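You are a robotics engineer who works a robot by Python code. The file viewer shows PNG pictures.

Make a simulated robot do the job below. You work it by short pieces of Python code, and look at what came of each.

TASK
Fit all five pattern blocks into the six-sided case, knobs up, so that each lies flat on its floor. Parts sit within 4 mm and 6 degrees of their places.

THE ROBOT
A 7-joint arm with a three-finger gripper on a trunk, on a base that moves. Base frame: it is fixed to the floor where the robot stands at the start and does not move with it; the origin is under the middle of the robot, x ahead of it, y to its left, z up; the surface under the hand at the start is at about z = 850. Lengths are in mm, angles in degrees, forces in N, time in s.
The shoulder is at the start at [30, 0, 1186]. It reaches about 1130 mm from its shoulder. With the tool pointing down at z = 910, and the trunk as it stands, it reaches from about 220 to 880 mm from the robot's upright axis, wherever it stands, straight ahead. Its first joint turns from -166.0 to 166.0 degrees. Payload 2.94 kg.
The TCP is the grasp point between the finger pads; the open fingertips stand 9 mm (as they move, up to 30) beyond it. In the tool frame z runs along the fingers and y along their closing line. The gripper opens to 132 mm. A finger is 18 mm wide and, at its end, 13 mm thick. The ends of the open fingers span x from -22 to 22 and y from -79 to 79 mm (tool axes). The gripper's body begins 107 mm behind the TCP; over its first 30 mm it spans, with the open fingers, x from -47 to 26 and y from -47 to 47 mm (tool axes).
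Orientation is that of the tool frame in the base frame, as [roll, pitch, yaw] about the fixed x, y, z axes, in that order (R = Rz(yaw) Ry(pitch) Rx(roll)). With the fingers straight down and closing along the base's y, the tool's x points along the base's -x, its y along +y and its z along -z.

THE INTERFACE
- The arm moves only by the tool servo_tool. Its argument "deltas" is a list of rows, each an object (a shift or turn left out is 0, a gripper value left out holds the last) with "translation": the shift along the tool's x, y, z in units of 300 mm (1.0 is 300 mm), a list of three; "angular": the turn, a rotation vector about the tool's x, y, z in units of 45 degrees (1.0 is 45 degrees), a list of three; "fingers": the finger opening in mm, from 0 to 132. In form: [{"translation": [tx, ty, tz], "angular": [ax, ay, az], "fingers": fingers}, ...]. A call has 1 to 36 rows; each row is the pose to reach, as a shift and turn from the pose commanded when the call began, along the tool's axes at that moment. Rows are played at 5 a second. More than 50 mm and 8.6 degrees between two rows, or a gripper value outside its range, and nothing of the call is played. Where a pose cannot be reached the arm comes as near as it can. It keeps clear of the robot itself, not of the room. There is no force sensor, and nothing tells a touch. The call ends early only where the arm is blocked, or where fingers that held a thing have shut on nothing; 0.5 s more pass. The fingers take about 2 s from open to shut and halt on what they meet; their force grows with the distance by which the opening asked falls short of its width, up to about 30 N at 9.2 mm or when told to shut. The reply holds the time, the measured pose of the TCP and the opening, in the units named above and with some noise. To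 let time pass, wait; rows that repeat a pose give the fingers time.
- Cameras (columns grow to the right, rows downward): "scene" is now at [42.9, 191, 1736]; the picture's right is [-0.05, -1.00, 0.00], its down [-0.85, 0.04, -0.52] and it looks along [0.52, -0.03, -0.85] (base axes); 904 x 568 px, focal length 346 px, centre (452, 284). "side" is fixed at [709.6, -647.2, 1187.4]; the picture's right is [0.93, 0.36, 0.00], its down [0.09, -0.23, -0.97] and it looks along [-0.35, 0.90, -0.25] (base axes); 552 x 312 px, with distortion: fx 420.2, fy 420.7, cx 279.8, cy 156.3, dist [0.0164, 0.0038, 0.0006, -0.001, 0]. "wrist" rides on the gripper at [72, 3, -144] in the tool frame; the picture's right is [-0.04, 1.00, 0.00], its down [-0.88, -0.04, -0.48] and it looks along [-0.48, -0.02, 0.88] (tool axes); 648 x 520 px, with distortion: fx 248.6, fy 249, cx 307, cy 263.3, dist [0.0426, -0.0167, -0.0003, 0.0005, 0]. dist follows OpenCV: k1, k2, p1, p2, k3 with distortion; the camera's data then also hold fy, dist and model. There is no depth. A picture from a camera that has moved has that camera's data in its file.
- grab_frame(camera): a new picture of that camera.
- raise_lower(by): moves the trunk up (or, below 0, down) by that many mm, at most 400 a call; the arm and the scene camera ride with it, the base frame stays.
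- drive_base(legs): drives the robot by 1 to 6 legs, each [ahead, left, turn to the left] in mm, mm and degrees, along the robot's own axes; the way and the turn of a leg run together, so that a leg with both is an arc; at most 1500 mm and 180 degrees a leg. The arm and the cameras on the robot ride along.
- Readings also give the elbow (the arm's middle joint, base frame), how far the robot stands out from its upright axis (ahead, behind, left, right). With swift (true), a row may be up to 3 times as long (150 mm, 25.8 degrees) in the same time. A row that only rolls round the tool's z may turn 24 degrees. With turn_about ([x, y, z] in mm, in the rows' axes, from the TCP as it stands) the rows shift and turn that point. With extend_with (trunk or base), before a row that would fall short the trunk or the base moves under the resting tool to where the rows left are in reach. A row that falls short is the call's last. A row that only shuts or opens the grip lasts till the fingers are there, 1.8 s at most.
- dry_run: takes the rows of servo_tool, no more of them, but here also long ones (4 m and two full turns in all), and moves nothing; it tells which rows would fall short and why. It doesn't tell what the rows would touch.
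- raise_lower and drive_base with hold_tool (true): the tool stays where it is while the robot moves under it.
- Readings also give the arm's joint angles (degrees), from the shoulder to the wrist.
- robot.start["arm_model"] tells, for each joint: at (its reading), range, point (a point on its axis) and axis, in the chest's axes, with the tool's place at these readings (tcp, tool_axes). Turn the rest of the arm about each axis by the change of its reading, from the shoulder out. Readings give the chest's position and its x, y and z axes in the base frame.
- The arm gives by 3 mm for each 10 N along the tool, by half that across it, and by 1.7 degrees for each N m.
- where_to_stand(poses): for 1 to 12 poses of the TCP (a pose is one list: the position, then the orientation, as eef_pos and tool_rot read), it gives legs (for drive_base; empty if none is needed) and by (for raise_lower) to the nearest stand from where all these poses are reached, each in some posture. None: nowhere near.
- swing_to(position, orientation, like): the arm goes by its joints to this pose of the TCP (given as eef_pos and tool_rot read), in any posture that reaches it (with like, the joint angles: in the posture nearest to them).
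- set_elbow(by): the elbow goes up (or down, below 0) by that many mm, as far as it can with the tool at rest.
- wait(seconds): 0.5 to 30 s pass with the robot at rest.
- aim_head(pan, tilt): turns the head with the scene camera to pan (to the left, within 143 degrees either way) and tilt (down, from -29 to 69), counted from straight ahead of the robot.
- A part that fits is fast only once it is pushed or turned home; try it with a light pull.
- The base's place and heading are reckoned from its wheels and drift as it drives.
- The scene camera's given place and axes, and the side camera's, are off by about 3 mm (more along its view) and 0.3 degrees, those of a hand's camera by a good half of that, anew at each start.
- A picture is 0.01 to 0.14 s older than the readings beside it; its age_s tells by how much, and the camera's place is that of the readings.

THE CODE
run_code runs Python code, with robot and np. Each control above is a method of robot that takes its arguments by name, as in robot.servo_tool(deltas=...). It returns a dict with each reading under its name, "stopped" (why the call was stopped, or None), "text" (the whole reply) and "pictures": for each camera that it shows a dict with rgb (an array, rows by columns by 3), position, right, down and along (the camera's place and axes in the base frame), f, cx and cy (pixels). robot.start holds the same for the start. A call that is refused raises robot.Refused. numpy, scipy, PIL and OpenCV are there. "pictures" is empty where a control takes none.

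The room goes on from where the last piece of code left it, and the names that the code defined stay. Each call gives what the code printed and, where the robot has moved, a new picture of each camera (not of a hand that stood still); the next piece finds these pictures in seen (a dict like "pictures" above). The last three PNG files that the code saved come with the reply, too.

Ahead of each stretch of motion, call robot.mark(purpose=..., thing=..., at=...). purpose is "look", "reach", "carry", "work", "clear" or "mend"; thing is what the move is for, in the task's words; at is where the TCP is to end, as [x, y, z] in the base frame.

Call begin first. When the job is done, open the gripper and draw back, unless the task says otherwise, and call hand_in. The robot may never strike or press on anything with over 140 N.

Request:
begin()

```text
The code runs in /workdir/runs/start0.
t: 0.0
eef_pos: [378.5, 253.6, 1129.2]
tool_rot: [-179.8, -0.1, 180.0]
width: 131.9
joint angles: [-35.9, -8.6, 25.3, 110.2, 0.0, 53.0, 35.9]
elbow: [88.8, 40.5, 1610.3]
trunk travel left (down, up): [-250.0, 290.0]
robot x, y, heading: [2.5, 2.7, 0.1]
stands out: [444.0, 270.0, 341.0, 270.0]
chest position: [2.4, 2.8, 1188.9]
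chest axes: [[1.0, 0.0, -0.0025], [0.0, 1.0, -0.0024], [0.0025, 0.0024, 1.0]]
head pan, tilt: [-2.6, 58.3]
at 0 s; pictures: scene, wrist, side
```

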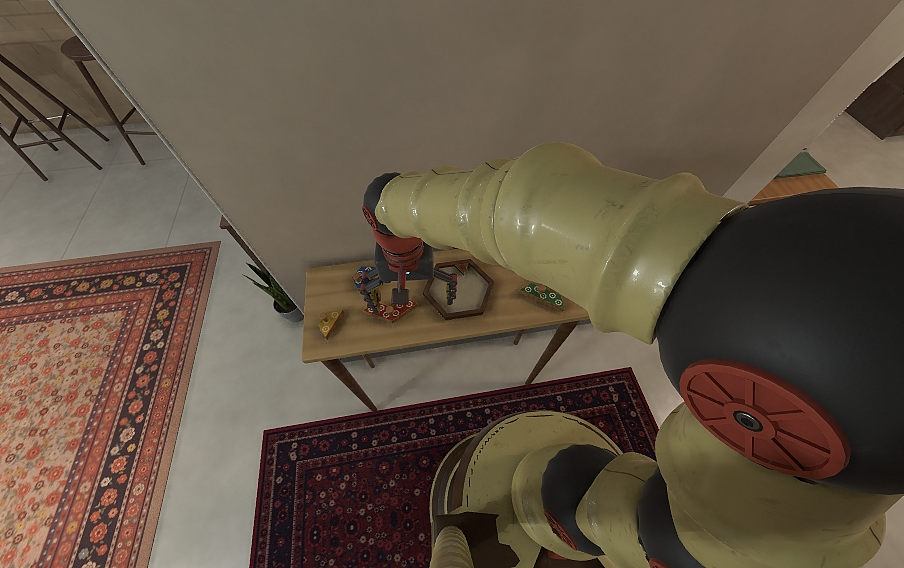

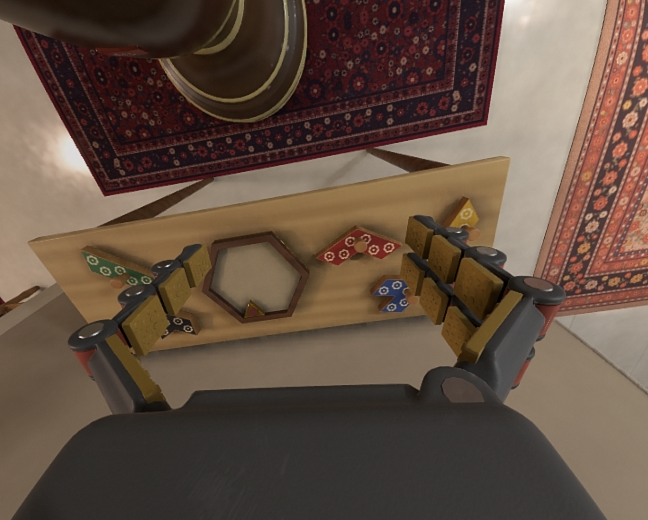

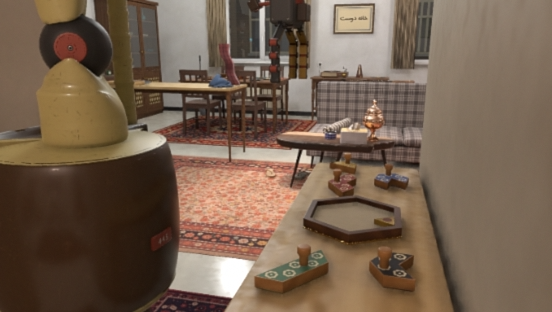

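```python
from PIL import Image
import cv2
print(robot.start.keys())
print(robot.start['arm_model'])
P0=robot.start['pictures']
for k,v in P0.items():
    print(k,{a:b for a,b in v.items() if a!='rgb'})
def crop(p,box,s,name):
    im=Image.fromarray(p['rgb']).crop(box)
    im=im.resize((int(im.width*s),int(im.height*s)),Image.BICUBIC); im.save(name)
crop(P0['scene'],(290,230,600,380),5,'a.png')
crop(P0['wrist'],(20,140,530,370),3,'b.png')
crop(P0['side'],(230,130,470,312),6,'c.png')
```

```text
dict_keys(['stopped', 'text', 't', 'eef_pos', 'tool_rot', 'width', 'joint angles', 'elbow', 'trunk travel left (down, up)', 'robot x, y, heading', 'stands out', 'chest position', 'chest axes', 'head pan, tilt', 'pictures', 'arm_model'])
{'at': [-35.9, -8.6, 25.34, 110.15, 0.02, 52.98, 35.9], 'range': [[-164.0, 164.0], [-84.0, 118.0], [-26.0, 95.0], [2.0, 147.0], [-164.0, 164.0], [-115.0, 115.0], [-172.0, 172.0]], 'point': [[27.4, -2.4, -181.9], [27.0, -2.8, -3.9], [-0.6, -23.0, 217.1], [83.3, 37.7, 419.6], [189.2, 114.4, 374.0], [371.4, 246.4, 206.2], [371.7, 246.7, 136.2]], 'axis': [[0.0025, 0.0024, -1.0], [-0.5864, 0.81, 0.0005], [-0.5864, 0.81, 0.0005], [-0.5864, 0.81, 0.0005], [0.6493, 0.4704, -0.5976], [-0.5863, 0.8101, 0.0007], [0.0041, 0.0038, -1.0]], 'slides': [False, False, False, False, False, False, False], 'tcp': [372.5, 247.4, -61.8], 'tool_axes': [[-1.0, 0.0, -0.0041], [0.0, 1.0, 0.0038], [0.0041, 0.0038, -1.0]]}
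scene {'position': array([  42.9,  191. , 1736. ]), 'right': array([-0.0454, -0.999 ,  0.0025]), 'down': array([-0.8512,  0.0374, -0.5235]), 'along': array([ 0.5229, -0.0259, -0.852 ]), 'f': 345.7, 'cx': 452.0, 'cy': 284.0, 'age_s': 0.038}
wrist {'position': array([ 304.9,  255.2, 1273.7]), 'right': array([ 0.0426,  0.9991, -0.002 ]), 'down': array([ 0.8795, -0.0366,  0.4745]), 'along': array([ 0.474 , -0.0219, -0.8802]), 'f': 248.6, 'cx': 307.0, 'cy': 263.3, 'fy': 249.0, 'dist': array([ 0.0426, -0.0167, -0.0003,  0.0005,  0.    ]), 'model': 'radial', 'age_s': 0.034}
side {'position': array([ 709.6, -647.2, 1187.4]), 'right': array([0.933 , 0.3598, 0.    ]), 'down': array([ 0.0882, -0.2287, -0.9695]), 'along': array([-0.3489,  0.9046, -0.2451]), 'f': 420.2, 'cx': 279.8, 'cy': 156.3, 'fy': 420.7, 'dist': array([ 0.0164,  0.0038,  0.0006, -0.001 ,  0.    ]), 'model': 'radial', 'age_s': 0.058}
at 0 s; pictures: a.png, b.png, c.png
```

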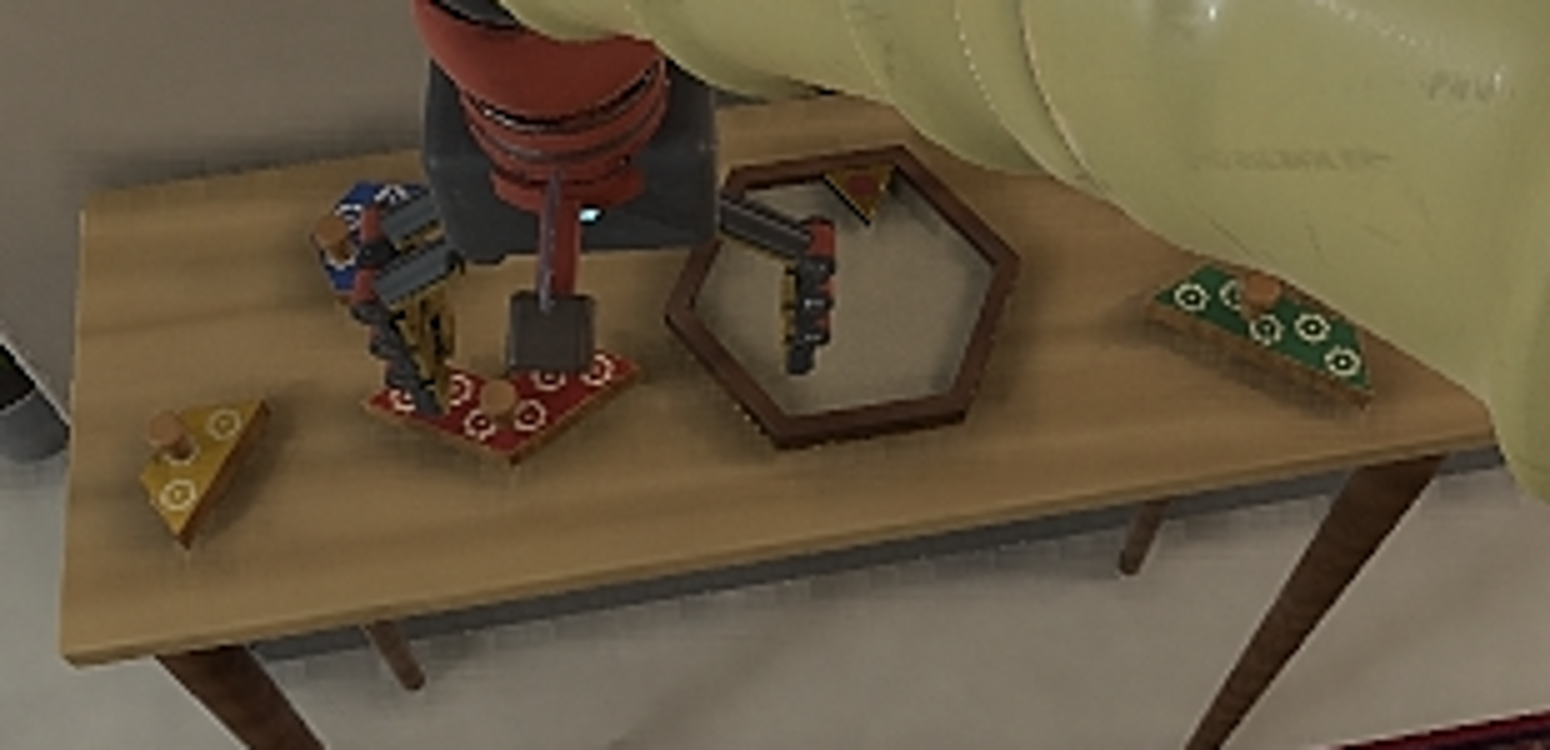

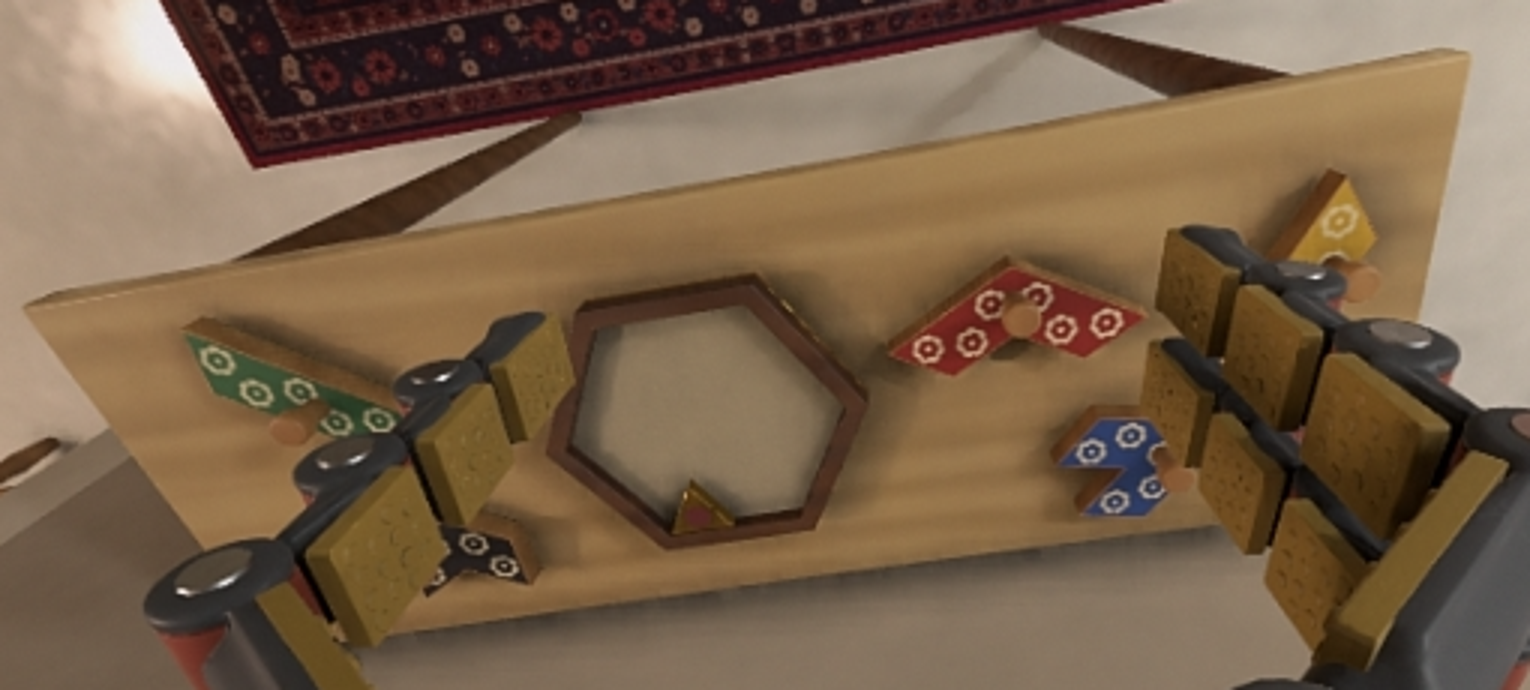

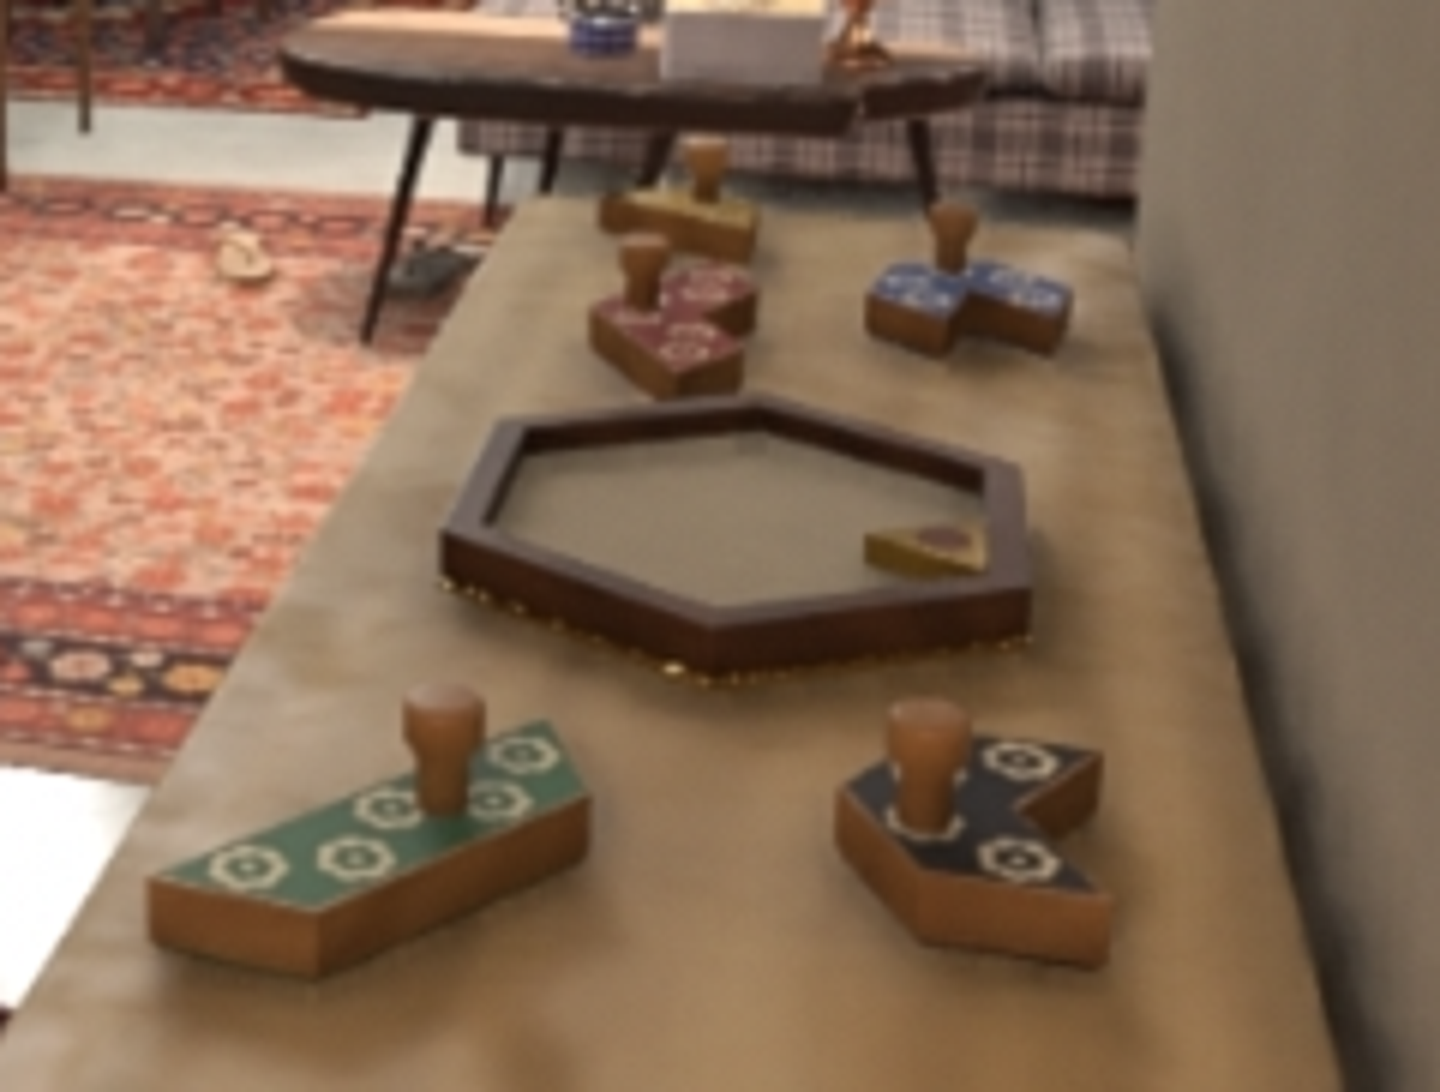

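```python
def cam(p):
    R=np.array([p['right'],p['down'],p['along']],float)
    U,_,Vt=np.linalg.svd(R); R=U@Vt
    K=np.array([[p['f'],0,p['cx']],[0,p.get('fy',p['f']),p['cy']],[0,0,1]],float)
    return R,np.array(p['position'],float),K,np.array(p.get('dist',np.zeros(5)),float)
def proj(p,X):
    R,C,K,d=cam(p); X=np.asarray(X,float); sh=X.shape[:-1]
    Y=(X.reshape(-1,3)-C)@R.T
    x=Y[:,0]/Y[:,2]; y=Y[:,1]/Y[:,2]; r2=x*x+y*y
    rad=1+d[0]*r2+d[1]*r2**2+d[4]*r2**3
    xd=x*rad+2*d[2]*x*y+d[3]*(r2+2*x*x); yd=y*rad+d[2]*(r2+2*y*y)+2*d[3]*x*y
    return np.stack([K[0,0]*xd+K[0,2],K[1,1]*yd+K[1,2]],-1).reshape(sh+(2,))
def ray(p,uv):
    R,C,K,d=cam(p)
    n=cv2.undistortPointsIter(np.array(uv,float).reshape(-1,1,2),K,d,None,None,(3,50,1e-9)).reshape(-1,2)
    D=np.c_[n,np.ones(len(n))]@R
    return C,D/np.linalg.norm(D,axis=1,keepdims=True)
def onz(p,uv,z):
    C,D=ray(p,uv); return C+D*((z-C[2])/D[:,2])[:,None]
def tri(obs):
    A=np.zeros((3,3));b=np.zeros(3)
    for p,uv in obs:
        C,D=ray(p,uv);D=D[0];M=np.eye(3)-np.outer(D,D);A+=M;b+=M@C
    X=np.linalg.solve(A,b)
    return X,[np.round(proj(p,X)-uv,1) for p,uv in obs]
def grab(c,n=6):
    L=[robot.grab_frame(camera=c)['pictures'][c] for i in range(n)]
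    p=dict(L[-1]); p['rgb']=np.mean([l['rgb'].astype(float) for l in L],0).round().astype(np.uint8)
    for k in ['position','right','down','along']: p[k]=np.mean([l[k] for l in L],0)
    return p
def ortho(p,z,x0,x1,y0,y1,s):
    # image: up=+x, left=+y
    xs=x1-(np.arange(int((x1-x0)*s)))/s; ys=y1-(np.arange(int((y1-y0)*s)))/s
    X,Y=np.meshgrid(xs,ys,indexing='ij')
    uv=proj(p,np.stack([X,Y,np.full_like(X,z)],-1)).astype(np.float32)
    return cv2.remap(p['rgb'],uv[...,0],uv[...,1],cv2.INTER_CUBIC)
def grid(im,x0,x1,y0,y1,s,st=50):
    im=im.copy()
    for x in range(int(np.ceil(x0/st))*st,int(x1)+1,st):
        r=int((x1-x)*s); cv2.line(im,(0,r),(12,r),(0,255,255),1); cv2.putText(im,str(x),(14,r+4),0,0.4,(0,255,255),1)
        for y in range(int(np.ceil(y0/st))*st,int(y1)+1,st):
            c=int((y1-y)*s); cv2.drawMarker(im,(c,r),(0,255,255),0,5,1)
    for y in range(int(np.ceil(y0/st))*st,int(y1)+1,st):
        c=int((y1-y)*s); cv2.putText(im,str(y),(c-10,12),0,0.4,(0,255,255),1)
    return im
A0={c:grab(c,8) for c in ['scene','wrist','side']}
S,W,D=A0['scene'],A0['wrist'],A0['side']
cs=lambda u,v:np.array([290+u/5-.5,230+v/5-.5]); cw=lambda u,v:np.array([20+u/3-.5,140+v/3-.5]); cd=lambda u,v:np.array([230+u/6-.5,130+v/6-.5])
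print('green knob',tri([(S,cs(1262,289)),(W,cw(287,431)),(D,cd(444,697))]))
print('red knob',tri([(S,cs(497,397)),(W,cw(1022,320)),(D,cd(645,240))]))
print('yellow knob',tri([(S,cs(166,430)),(W,cw(1362,283)),(D,cd(706,143))]))
print('blue knob',tri([(S,cs(330,236)),(W,cw(1178,478)),(D,cd(954,209))]))
print('green corner top',tri([(S,cs(1375,392)),(W,cw(183,331)),(D,cd(150,880))]))
print('case corner top',tri([(S,cs(1020,262)),(W,cw(548,453)),(D,cd(712,628))]))
print('case corner top',tri([(S,cs(665,312)),(W,cw(868,400)),(D,cd(757,393))]))
print('table corner',tri([(S,cs(62,655)),(W,cw(1470,54)),(D,cd(522,198))]))
box=(400,820,-400,560)
ims=[grid(ortho(p,870,*box,1.6),*box,1.6) for p in (S,W,D)]
for n,i in zip('abc',ims): Image.fromarray(i).save(n+'.png')
```

```text
green knob (array([532.33945845, -89.04587684, 900.93290039]), [array([0.7, 0.3]), array([1.6, 0.5]), array([-0.3, -0.5])])
red knob (array([481.07729594, 337.52071285, 900.43667081]), [array([1. , 0.9]), array([1.8, 1.8]), array([-0.2,  0.1])])
yellow knob (array([468.449704  , 514.5036457 , 899.73041134]), [array([0.7, 1.2]), array([1.7, 2.2]), array([-0.1,  0.2])])
blue knob (array([592.89045843, 439.85679323, 897.63683823]), [array([0.8, 0.4]), array([1.7, 1.3]), array([-0.3,  0.5])])
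green corner top (array([ 479.21862067, -149.51210068,  871.32699892]), [array([0.5, 0.4]), array([0.7, 0.4]), array([ 0.4, -0.4])])
case corner top (array([574.4333367 ,  40.50986395, 870.91560511]), [array([0.6, 0.3]), array([0.9, 0.5]), array([-0.1, -0.2])])
case corner top (array([546.3762915 , 249.44134898, 871.38486927]), [array([0.6, 1.2]), array([1., 2.]), array([-0.1,  0. ])])
table corner (array([363.54642001, 568.38590202, 849.53084547]), [array([1. , 1.2]), array([1.9, 1.5]), array([ 0.2, -0. ])])
at 0 s; pictures: a.png, b.png, c.png
```

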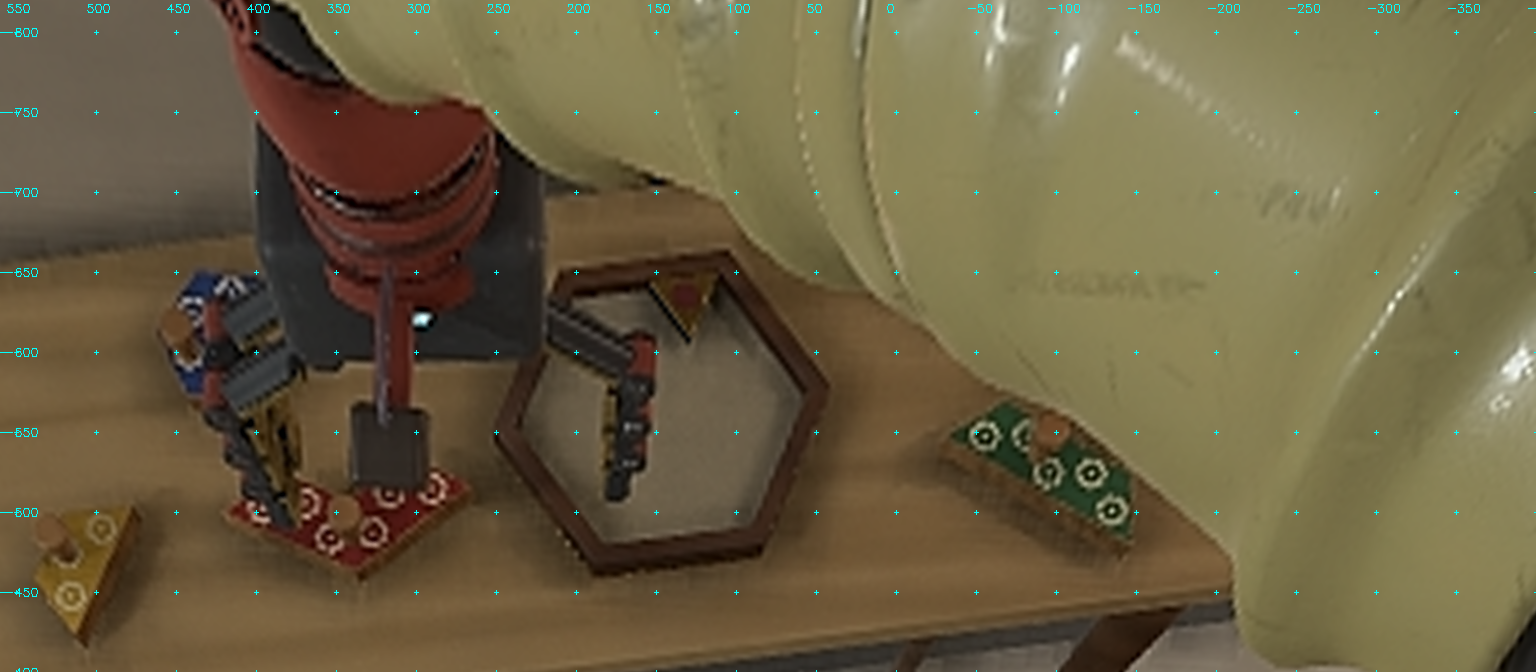

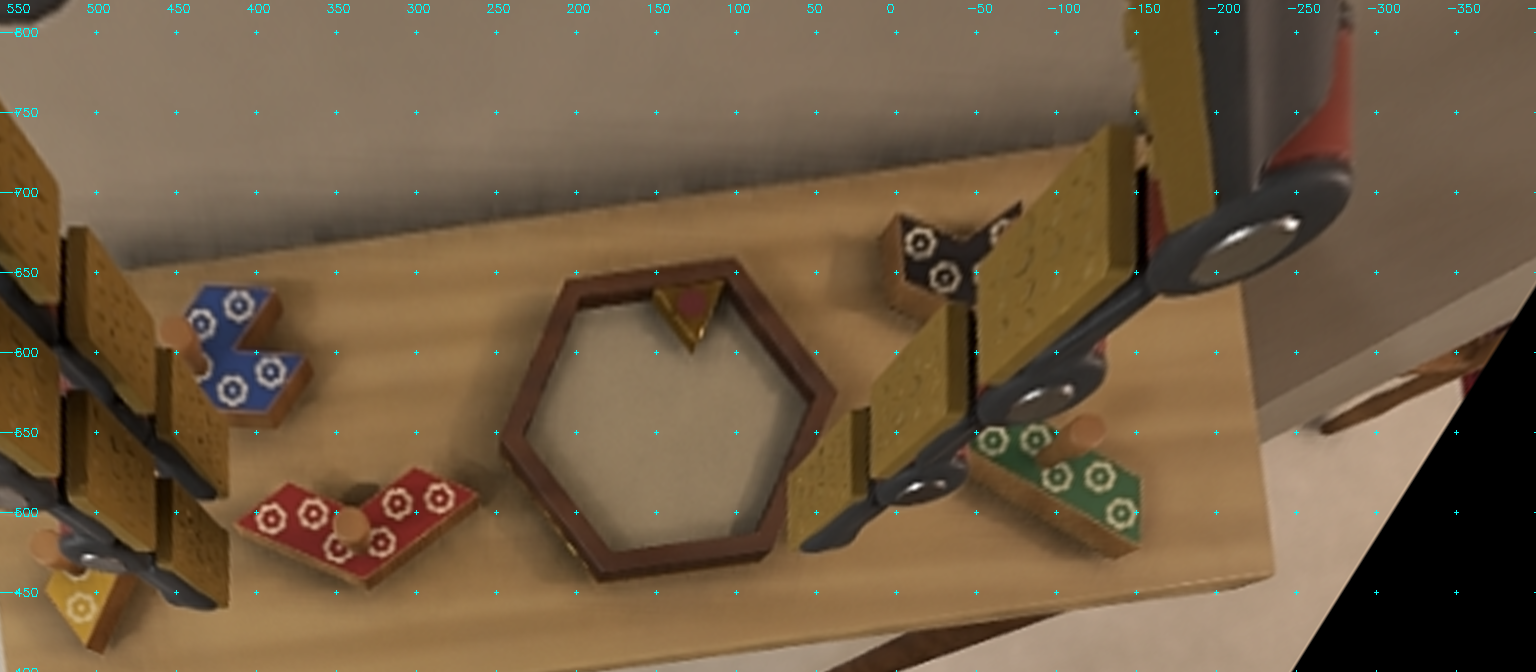

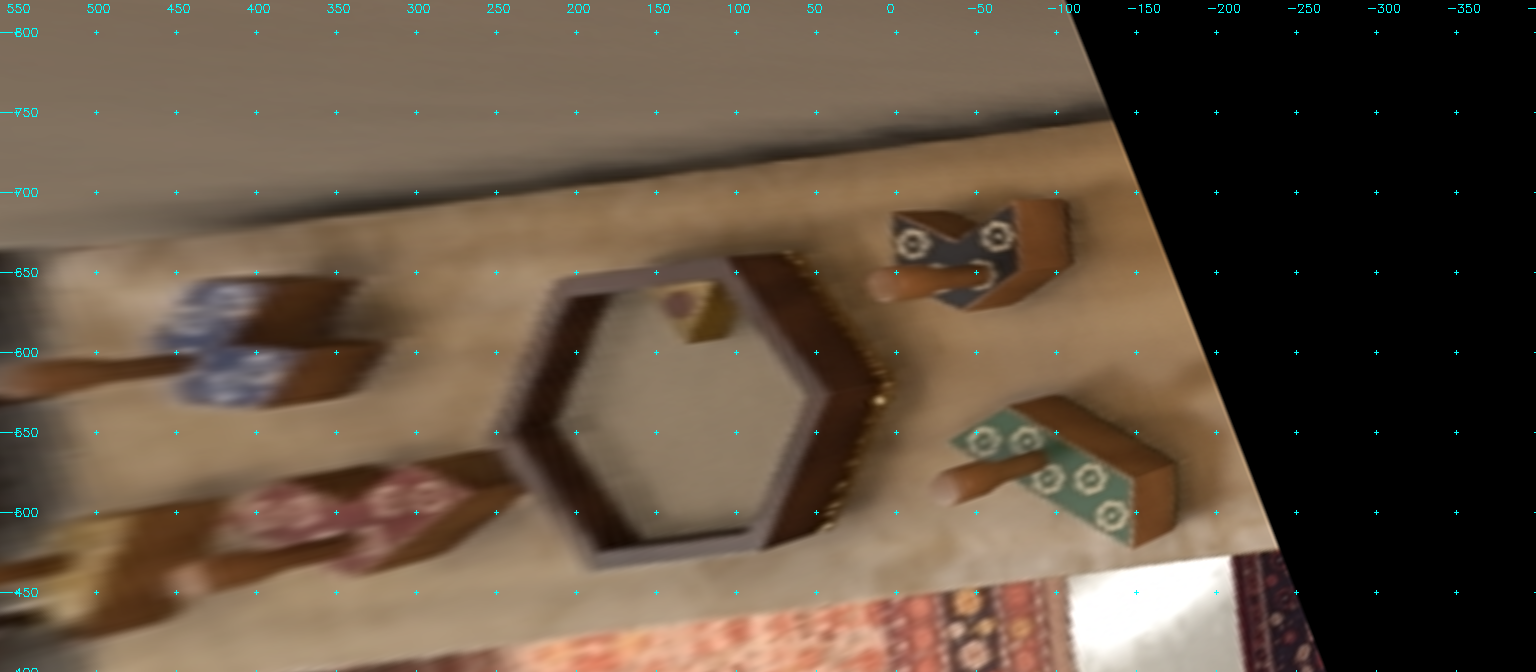

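```python
import itertools
from matplotlib.path import Path
```

```text
Traceback (most recent call last):
  File "code3", line 3, in <module>
    from matplotlib.path import Path
ModuleNotFoundError: No module named 'matplotlib'
at 0 s; pictures: none, as the robot has not moved
```

```python
h=np.sqrt(3)/2
def rot2(a):
    a=np.radians(a);return np.array([[np.cos(a),-np.sin(a)],[np.sin(a),np.cos(a)]])
e=lambda a:np.array([np.cos(np.radians(a)),np.sin(np.radians(a))])
# shapes in unit lattice (CCW), origin on a lattice vertex
SH={'green':np.array([[-1.5,-h],[1.5,-h],[1,0],[-1,0]]),
    'yellow':np.array([[-1,0],[1,0],[.5,h],[-.5,h]]),
    'black':np.array([[0,0],e(0),e(60),e(120),e(180),e(240)]),
    'blue':np.array([[0,0],e(0),e(60),e(120),e(180),e(240),e(300)]),
    'red':np.array([[0,0],e(240),e(240)+e(300),e(0),e(120)+e(60),e(120)])}
def inside(poly,pt): return cv2.pointPolygonTest((poly*100).astype(np.float32),(float(pt[0]*100),float(pt[1]*100)),False)>0
allc=[np.array([i+j/2,j*h])+o for i in range(-6,7) for j in range(-4,5) for o in (np.array([.5,h/3]),np.array([.5,-h/3]))]
HEX=np.array([2*e(60*k) for k in range(6)])
cells=[c for c in allc if inside(HEX,c)]
key=lambda c:(int(round(c[0]*2)),int(round(c[1]/h*3)))
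FIX=np.array([2*e(0),2*e(0)+e(120),e(0)])
free=frozenset(key(c) for c in cells if not inside(FIX,c))
CELL={n:np.array([c for c in allc if inside(s,c)]) for n,s in SH.items()}
print(len(free),{n:len(c) for n,c in CELL.items()})
PL={}
for n in SH:
    PL[n]=[]
    for k in range(6):
        for i in range(-4,5):
            for j in range(-3,4):
                t=np.array([i+j/2,j*h]); s=frozenset(key(c) for c in CELL[n]@rot2(60*k).T+t)
                if s<=free: PL[n].append((k,t,s))
sols=[]
def rec(names,used,cur):
    if not names: sols.append(dict(cur));return
    for k,t,s in PL[names[0]]:
        if not(s&used): rec(names[1:],used|s,cur+[(names[0],(k,t))])
rec(list(SH),frozenset(),[])
print(len(sols))
COL={'green':(40,150,70),'yellow':(220,180,40),'black':(60,60,60),'blue':(50,80,200),'red':(200,40,40)}
im=np.full((320,320*len(sols),3),255,np.uint8)
for q,so in enumerate(sols):
    print(so)
    for n,(k,t) in so.items():
        P=((SH[n]@rot2(60*k).T+t)@rot2(-22.4).T)*70
        pts=np.c_[160+320*q-P[:,1],160-P[:,0]].astype(np.int32)
        cv2.fillPoly(im,[pts],COL[n]);cv2.polylines(im,[pts],True,(0,0,0),2)
Image.fromarray(im).save('a.png')
```

```text
23 {'green': 5, 'yellow': 3, 'black': 4, 'blue': 5, 'red': 6}
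1
{'green': (1, array([-1.5      ,  0.8660254])), 'yellow': (1, array([-0.5      , -0.8660254])), 'black': (5, array([0.5      , 0.8660254])), 'blue': (4, array([0., 0.])), 'red': (5, array([ 0.5      , -0.8660254]))}
at 0 s; pictures: a.png
```

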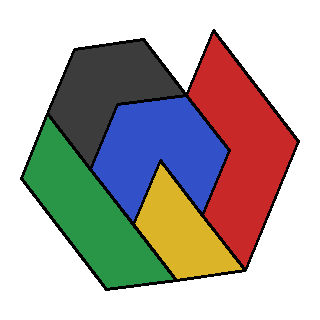

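```python
from scipy.spatial.transform import Rotation as Rot, Slerp
from scipy.optimize import least_squares
from scipy.ndimage import map_coordinates, gaussian_filter
SOL=sols[0]
def Rof(rpy): return Rot.from_euler('xyz',rpy,degrees=True).as_matrix()
def grab(c,n=6):
    Lr=[robot.grab_frame(camera=c) for i in range(n)]
    L=[r['pictures'][c] for r in Lr]
    p=dict(L[-1]); p['rgb']=np.mean([l['rgb'].astype(float) for l in L],0).round().astype(np.uint8)
    for k in ['position','right','down','along']: p[k]=np.mean([l[k] for l in L],0)
    p['raw']=[{k:v for k,v in r.items() if k!='pictures'} for r in Lr]
    p['poss']=np.array([l['position'] for l in L])
    return p
p=grab('wrist',8)
print(p['raw'][0]); print(p['poss'])
for r in p['raw']: print(r.get('eef_pos'),r.get('tool_rot'),r.get('t'),r.get('joint angles'))
def inset(P,d):
    n=len(P);out=[]
    for i in range(n):
        a,b,c=P[i-1],P[i],P[(i+1)%n]
        u=(b-a)/np.linalg.norm(b-a);v=(c-b)/np.linalg.norm(c-b)
        n1=np.array([-u[1],u[0]]);n2=np.array([-v[1],v[0]])
        out.append(b+d*(n1+n2)/(1+n1@n2))
    return np.array(out)
KN={'green':np.array([0,-h/2]),'yellow':np.array([0,h/2]),'black':.5*e(120),'blue':.5*e(150),'red':np.array([.5,0])}
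SS=45.;INS=1.2
kn0={'green':(532,-89,-119.5),'yellow':(468,514,-21),'black':(648,-44,66),'blue':(593,440,-34),'red':(481,337.5,187.6)}
POSE={n:np.r_[np.array(v[:2])-rot2(v[2])@KN[n]*SS,v[2]] for n,v in kn0.items()}
CASE=np.array([560.4,145,-22.4])
def wpoly(P,pose,z): 
    Q=P@rot2(pose[2]).T+pose[:2]; return np.c_[Q,np.full(len(Q),z)]
def overlay(p,polys,box,s,name):
    im=np.array(Image.fromarray(p['rgb']).crop(box).resize((int((box[2]-box[0])*s),int((box[3]-box[1])*s)),Image.BICUBIC))
    for P in polys:
        Q=np.concatenate([np.linspace(P[i],P[(i+1)%len(P)],8) for i in range(len(P))])
        uv=(proj(p,Q)+.5-np.array(box[:2]))*s-.5
        cv2.polylines(im,[(uv*16).round().astype(np.int32)],True,(0,255,255),1,cv2.LINE_AA,4)
    Image.fromarray(im).save(name)
polys=[wpoly(inset(SH[n]*SS,INS),POSE[n],z) for n in SH for z in (870,850)]+[wpoly(HEX/2*r,CASE,871) for r in (92,105.4)]+[wpoly(HEX/2*92,CASE,856)]
overlay(D,polys,(230,130,470,312),6,'c.png')
```

```text
{'stopped': None, 'text': 'taken', 'taken': ''}
[[ 304.9  255.2 1273.7]
 [ 304.9  255.2 1273.7]
 [ 304.9  255.2 1273.7]
 [ 304.9  255.2 1273.7]
 [ 304.9  255.2 1273.7]
 [ 304.9  255.2 1273.7]
 [ 304.9  255.2 1273.7]
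 [ 304.9  255.2 1273.7]]
None None None None
None None None None
None None None None
None None None None
None None None None
None None None None
None None None None
None None None None
at 0 s; pictures: c.png
```

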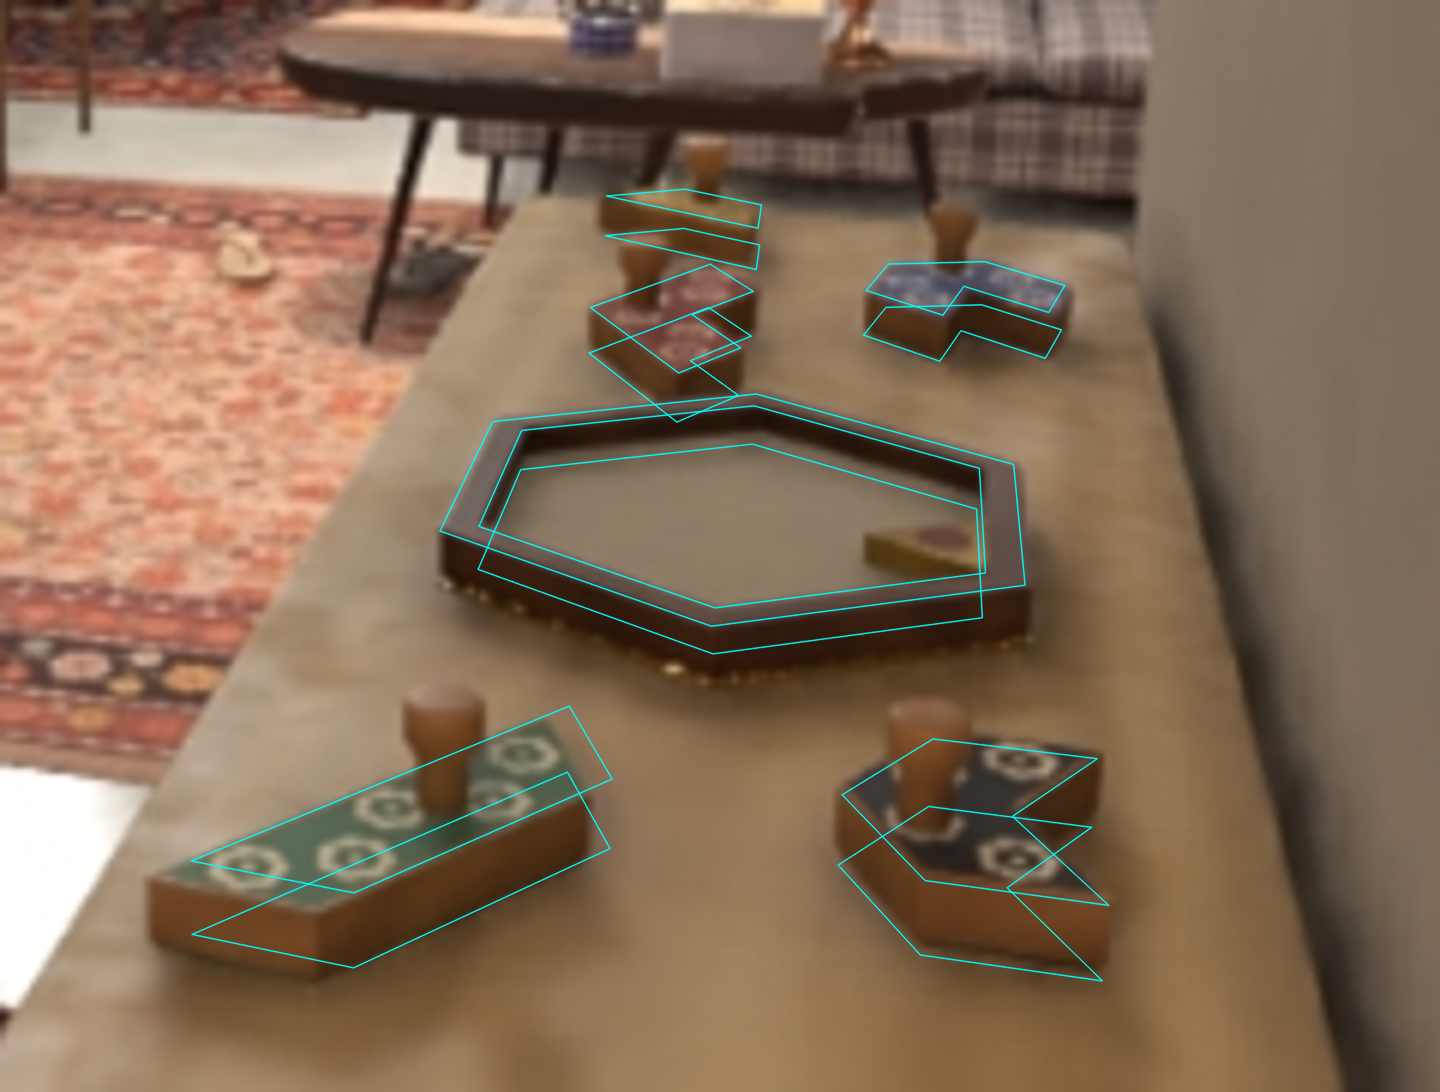

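```python
CMD={'p':np.array(robot.start['eef_pos'],float),'R':Rof([180,0,180]),'yaw':180.,'w':132.}
LOG=[]
def Ryaw(y): return Rof([180,0,y])
def rows_of(poses):
    out=[]
    for p,R,w in poses:
        d={'translation':(CMD['R'].T@(np.array(p)-CMD['p'])/300).tolist(),
           'angular':(np.degrees(Rot.from_matrix(CMD['R'].T@R).as_rotvec())/45).tolist()}
        if w is not None: d['fingers']=float(w)
        out.append(d)
    return out
def play(poses,yaw=None,dry=False):
    rows=rows_of(poses)
    if dry: return robot.dry_run(deltas=rows)
    r=robot.servo_tool(deltas=rows)
    CMD['p']=np.array(poses[-1][0],float);CMD['R']=poses[-1][1]
    if yaw is not None: CMD['yaw']=yaw
    for q in poses:
        if q[2] is not None: CMD['w']=q[2]
    er=np.degrees(Rot.from_matrix(Rof(r['tool_rot'])@CMD['R'].T).as_rotvec())
    LOG.append((dict(CMD),{k:v for k,v in r.items() if k!='pictures'}))
    print('t',r['t'],'stopped',r['stopped'],'pos',r['eef_pos'],'rot',r['tool_rot'],'w',r['width'],'| err',np.round(np.array(r['eef_pos'])-CMD['p'],1),np.round(er,2),'j',r['joint angles'])
    if r['stopped']: print(r['text'])
    return r
sm=lambda t:np.clip(t,0,1)**2*(3-2*np.clip(t,0,1))
def bez(C,t):
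    C=[np.array(c,float) for c in C]
    while len(C)>1: C=[a*(1-t)+b*t for a,b in zip(C,C[1:])]
    return C[0]
def path(ctrl,yaw=None,w=None,n=None,yr=(0,1),wr=(0,0.7),vmax=40.):
    C=[CMD['p']]+list(ctrl); y0=CMD['yaw']; yaw=y0 if yaw is None else yaw; w0=CMD['w']
    for N in ([n] if n else range(2,37)):
        ts=np.arange(N+1)/N
        P=np.array([bez(C,sm(t)) for t in ts])
        u=np.clip((ts-yr[0])/(yr[1]-yr[0]),0,1)
        a=.25; ease=np.where(u<a,u*u/(2*a),np.where(u>1-a,1-a-(1-u)**2/(2*a),u-a/2))/(1-a)
        Y=y0+(yaw-y0)*ease
        if np.linalg.norm(np.diff(P,axis=0),axis=1).max()<=vmax and np.abs(np.diff(Y)).max()<=8.4: break
    Wd=[None if w is None else w0+(w-w0)*np.clip((t-wr[0])/(wr[1]-wr[0]),0,1) for t in ts]
    return [(P[i],Ryaw(Y[i]),Wd[i]) for i in range(1,N+1)],yaw
def go(*a,dry=False,**k):
    ps,yaw=path(*a,**k); return play(ps,yaw,dry)
tgt=[480,336,960]
print(go([[480,336,1040],tgt],165,48,dry=True)['text'])
robot.mark(purpose='reach',thing='red pattern block',at=tgt)
r=go([[480,336,1040],tgt],165,48)
print(r['text'])
V={'start':W}
V['red_pre']=grab('wrist');Ds=grab('side')
crop(V['red_pre'],(0,100,648,420),2.4,'a.png'); crop(Ds,(270,90,430,250),6,'b.png')
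```

```text
every row is in reach
t 2.9 stopped None pos [479.2, 333.7, 958.5] rot [-180.0, 0.1, 164.8] w 47.7 | err [-0.8 -2.3 -1.5] [-0.03 -0.1  -0.2 ] j [-36.6, 16.9, 31.1, 92.8, 0.1, 38.8, 51.6]
t: 2.9
eef_pos: [479.2, 333.7, 958.5]
tool_rot: [-180.0, 0.1, 164.8]
width: 47.7
joint angles: [-36.6, 16.9, 31.1, 92.8, 0.1, 38.8, 51.6]
elbow: [238.4, 154.2, 1519.3]
joints allow a turn about the tool's z of: [120.0, -220.0]
trunk travel left (down, up): [-250.0, 290.0]
robot x, y, heading: [2.5, 2.7, 0.1]
stands out: [545.0, 270.0, 398.0, 270.0]
chest position: [3.8, 4.4, 1190.8]
chest axes: [[1.0, 0.0, -0.0039], [0.0, 1.0, -0.0034], [0.0039, 0.0034, 1.0]]
head pan, tilt: [-2.6, 58.3]
at 3 s; pictures: scene, wrist, side, a.png, b.png
```

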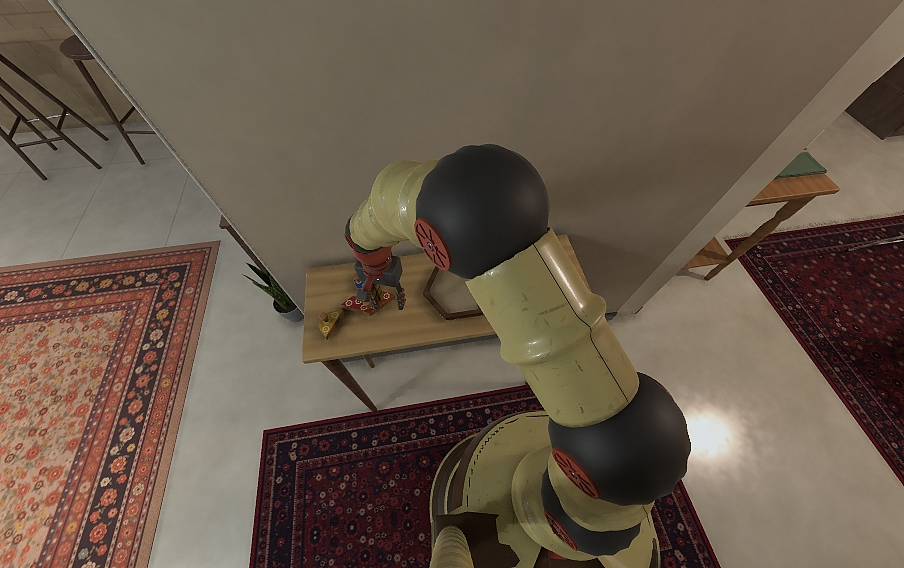

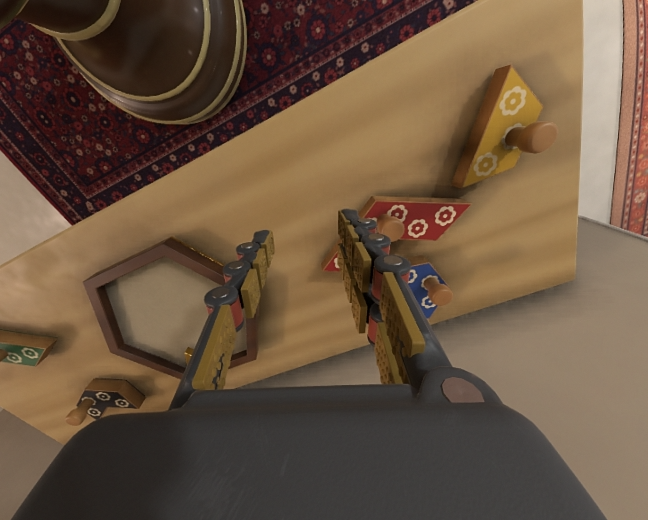

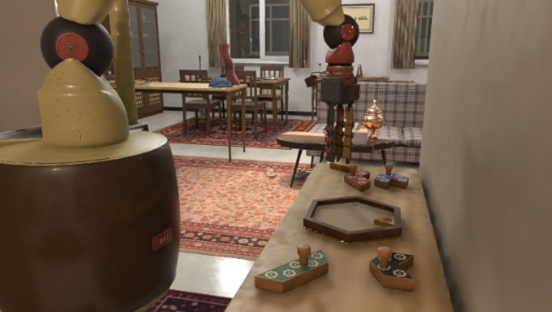

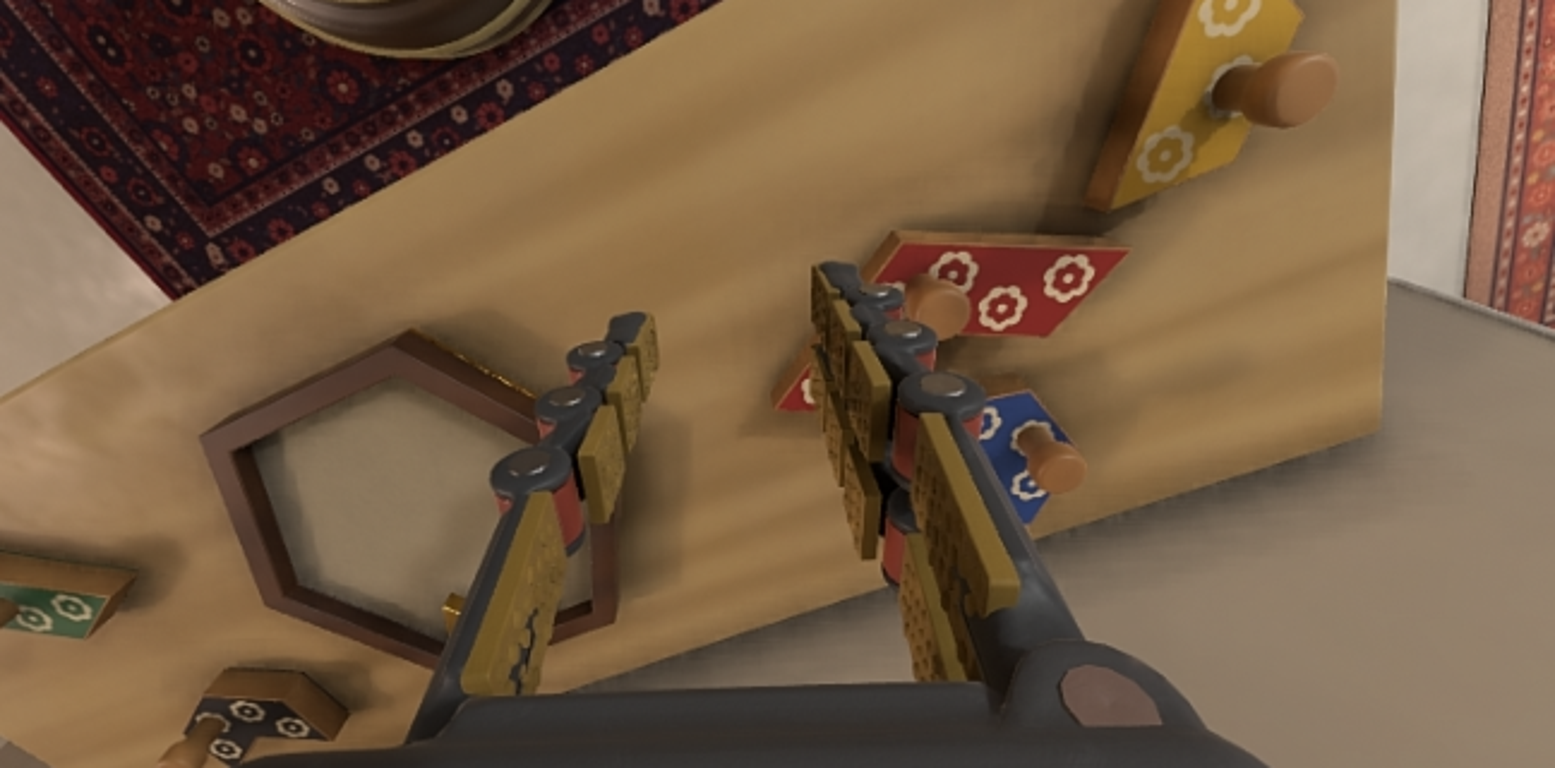

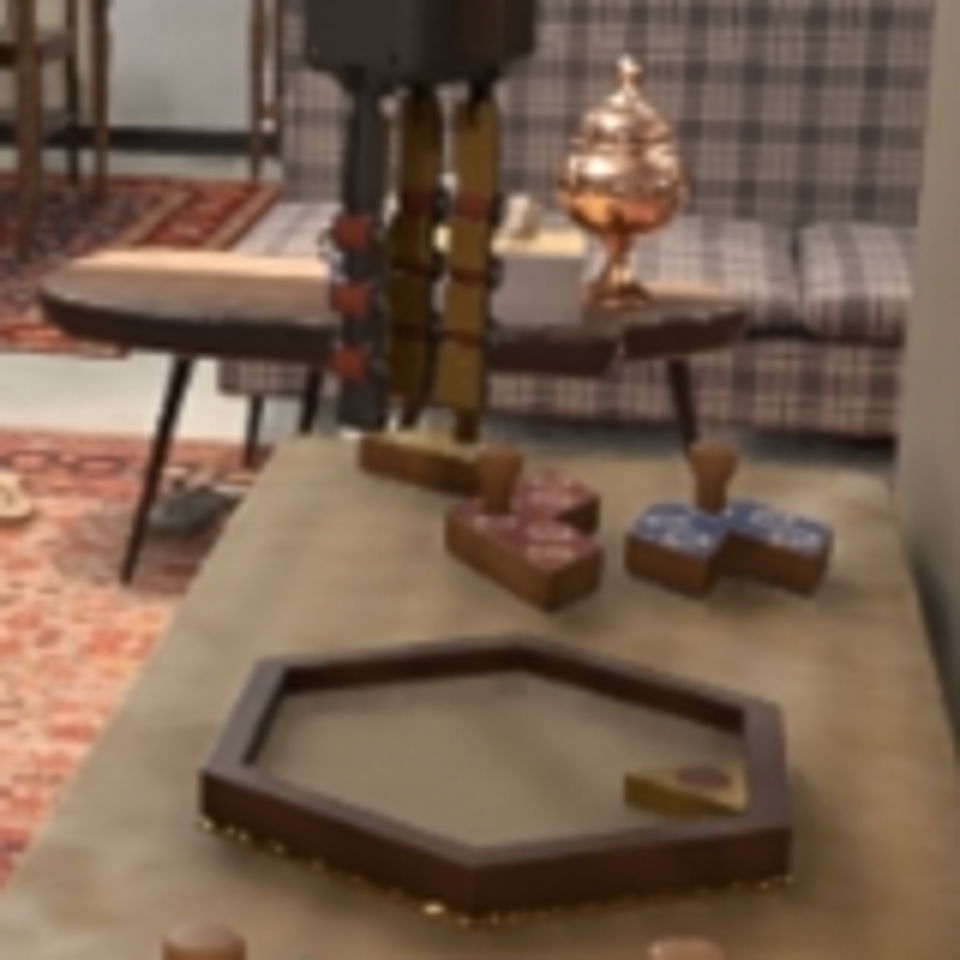

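```python
W1=V['red_pre'];S1=grab('scene')
print({k:v for k,v in W1.items() if k in('position','right','down','along')})
box=(360,760,-200,600)
Image.fromarray(grid(ortho(W1,869,*box,1.9),*box,1.9)).save('a.png')
Image.fromarray(grid(ortho(S1,869,*box,1.9),*box,1.9)).save('b.png')
Image.fromarray(grid(ortho(Ds,869,*box,1.9),*box,1.9)).save('c.png')
c1=lambda u,v:np.array([u/2.4-.5,100+v/2.4-.5]); c2=lambda u,v:np.array([270+u/6-.5,90+v/6-.5])
print('red knob',tri([(W1,c1(937,309)),(Ds,c2(498,452))]))
print('blue knob',tri([(W1,c1(1060,467)),(Ds,c2(714,450))]))
print('thumb tip',tri([(W1,c1(645,330)),(Ds,c2(362,428))]))
```

```text
{'position': array([ 408. ,  354.9, 1102.4]), 'right': array([3.015e-01, 9.535e-01, 8.000e-04]), 'down': array([ 0.8386, -0.2656,  0.4757]), 'along': array([ 0.4538, -0.1427, -0.8796])}
red knob (array([505.07452562, 401.45515756, 897.56110201]), [array([1.5, 2.4]), array([-0.9,  0.4])])
blue knob (array([591.69374329, 440.10959684, 896.26374711]), [array([1.8, 2.5]), array([-0.8,  0.7])])
thumb tip (array([469.02042484, 306.22425757, 929.04792416]), [array([1.3, 1.8]), array([-0.7,  0.1])])
at 3 s; pictures: a.png, b.png, c.png
```

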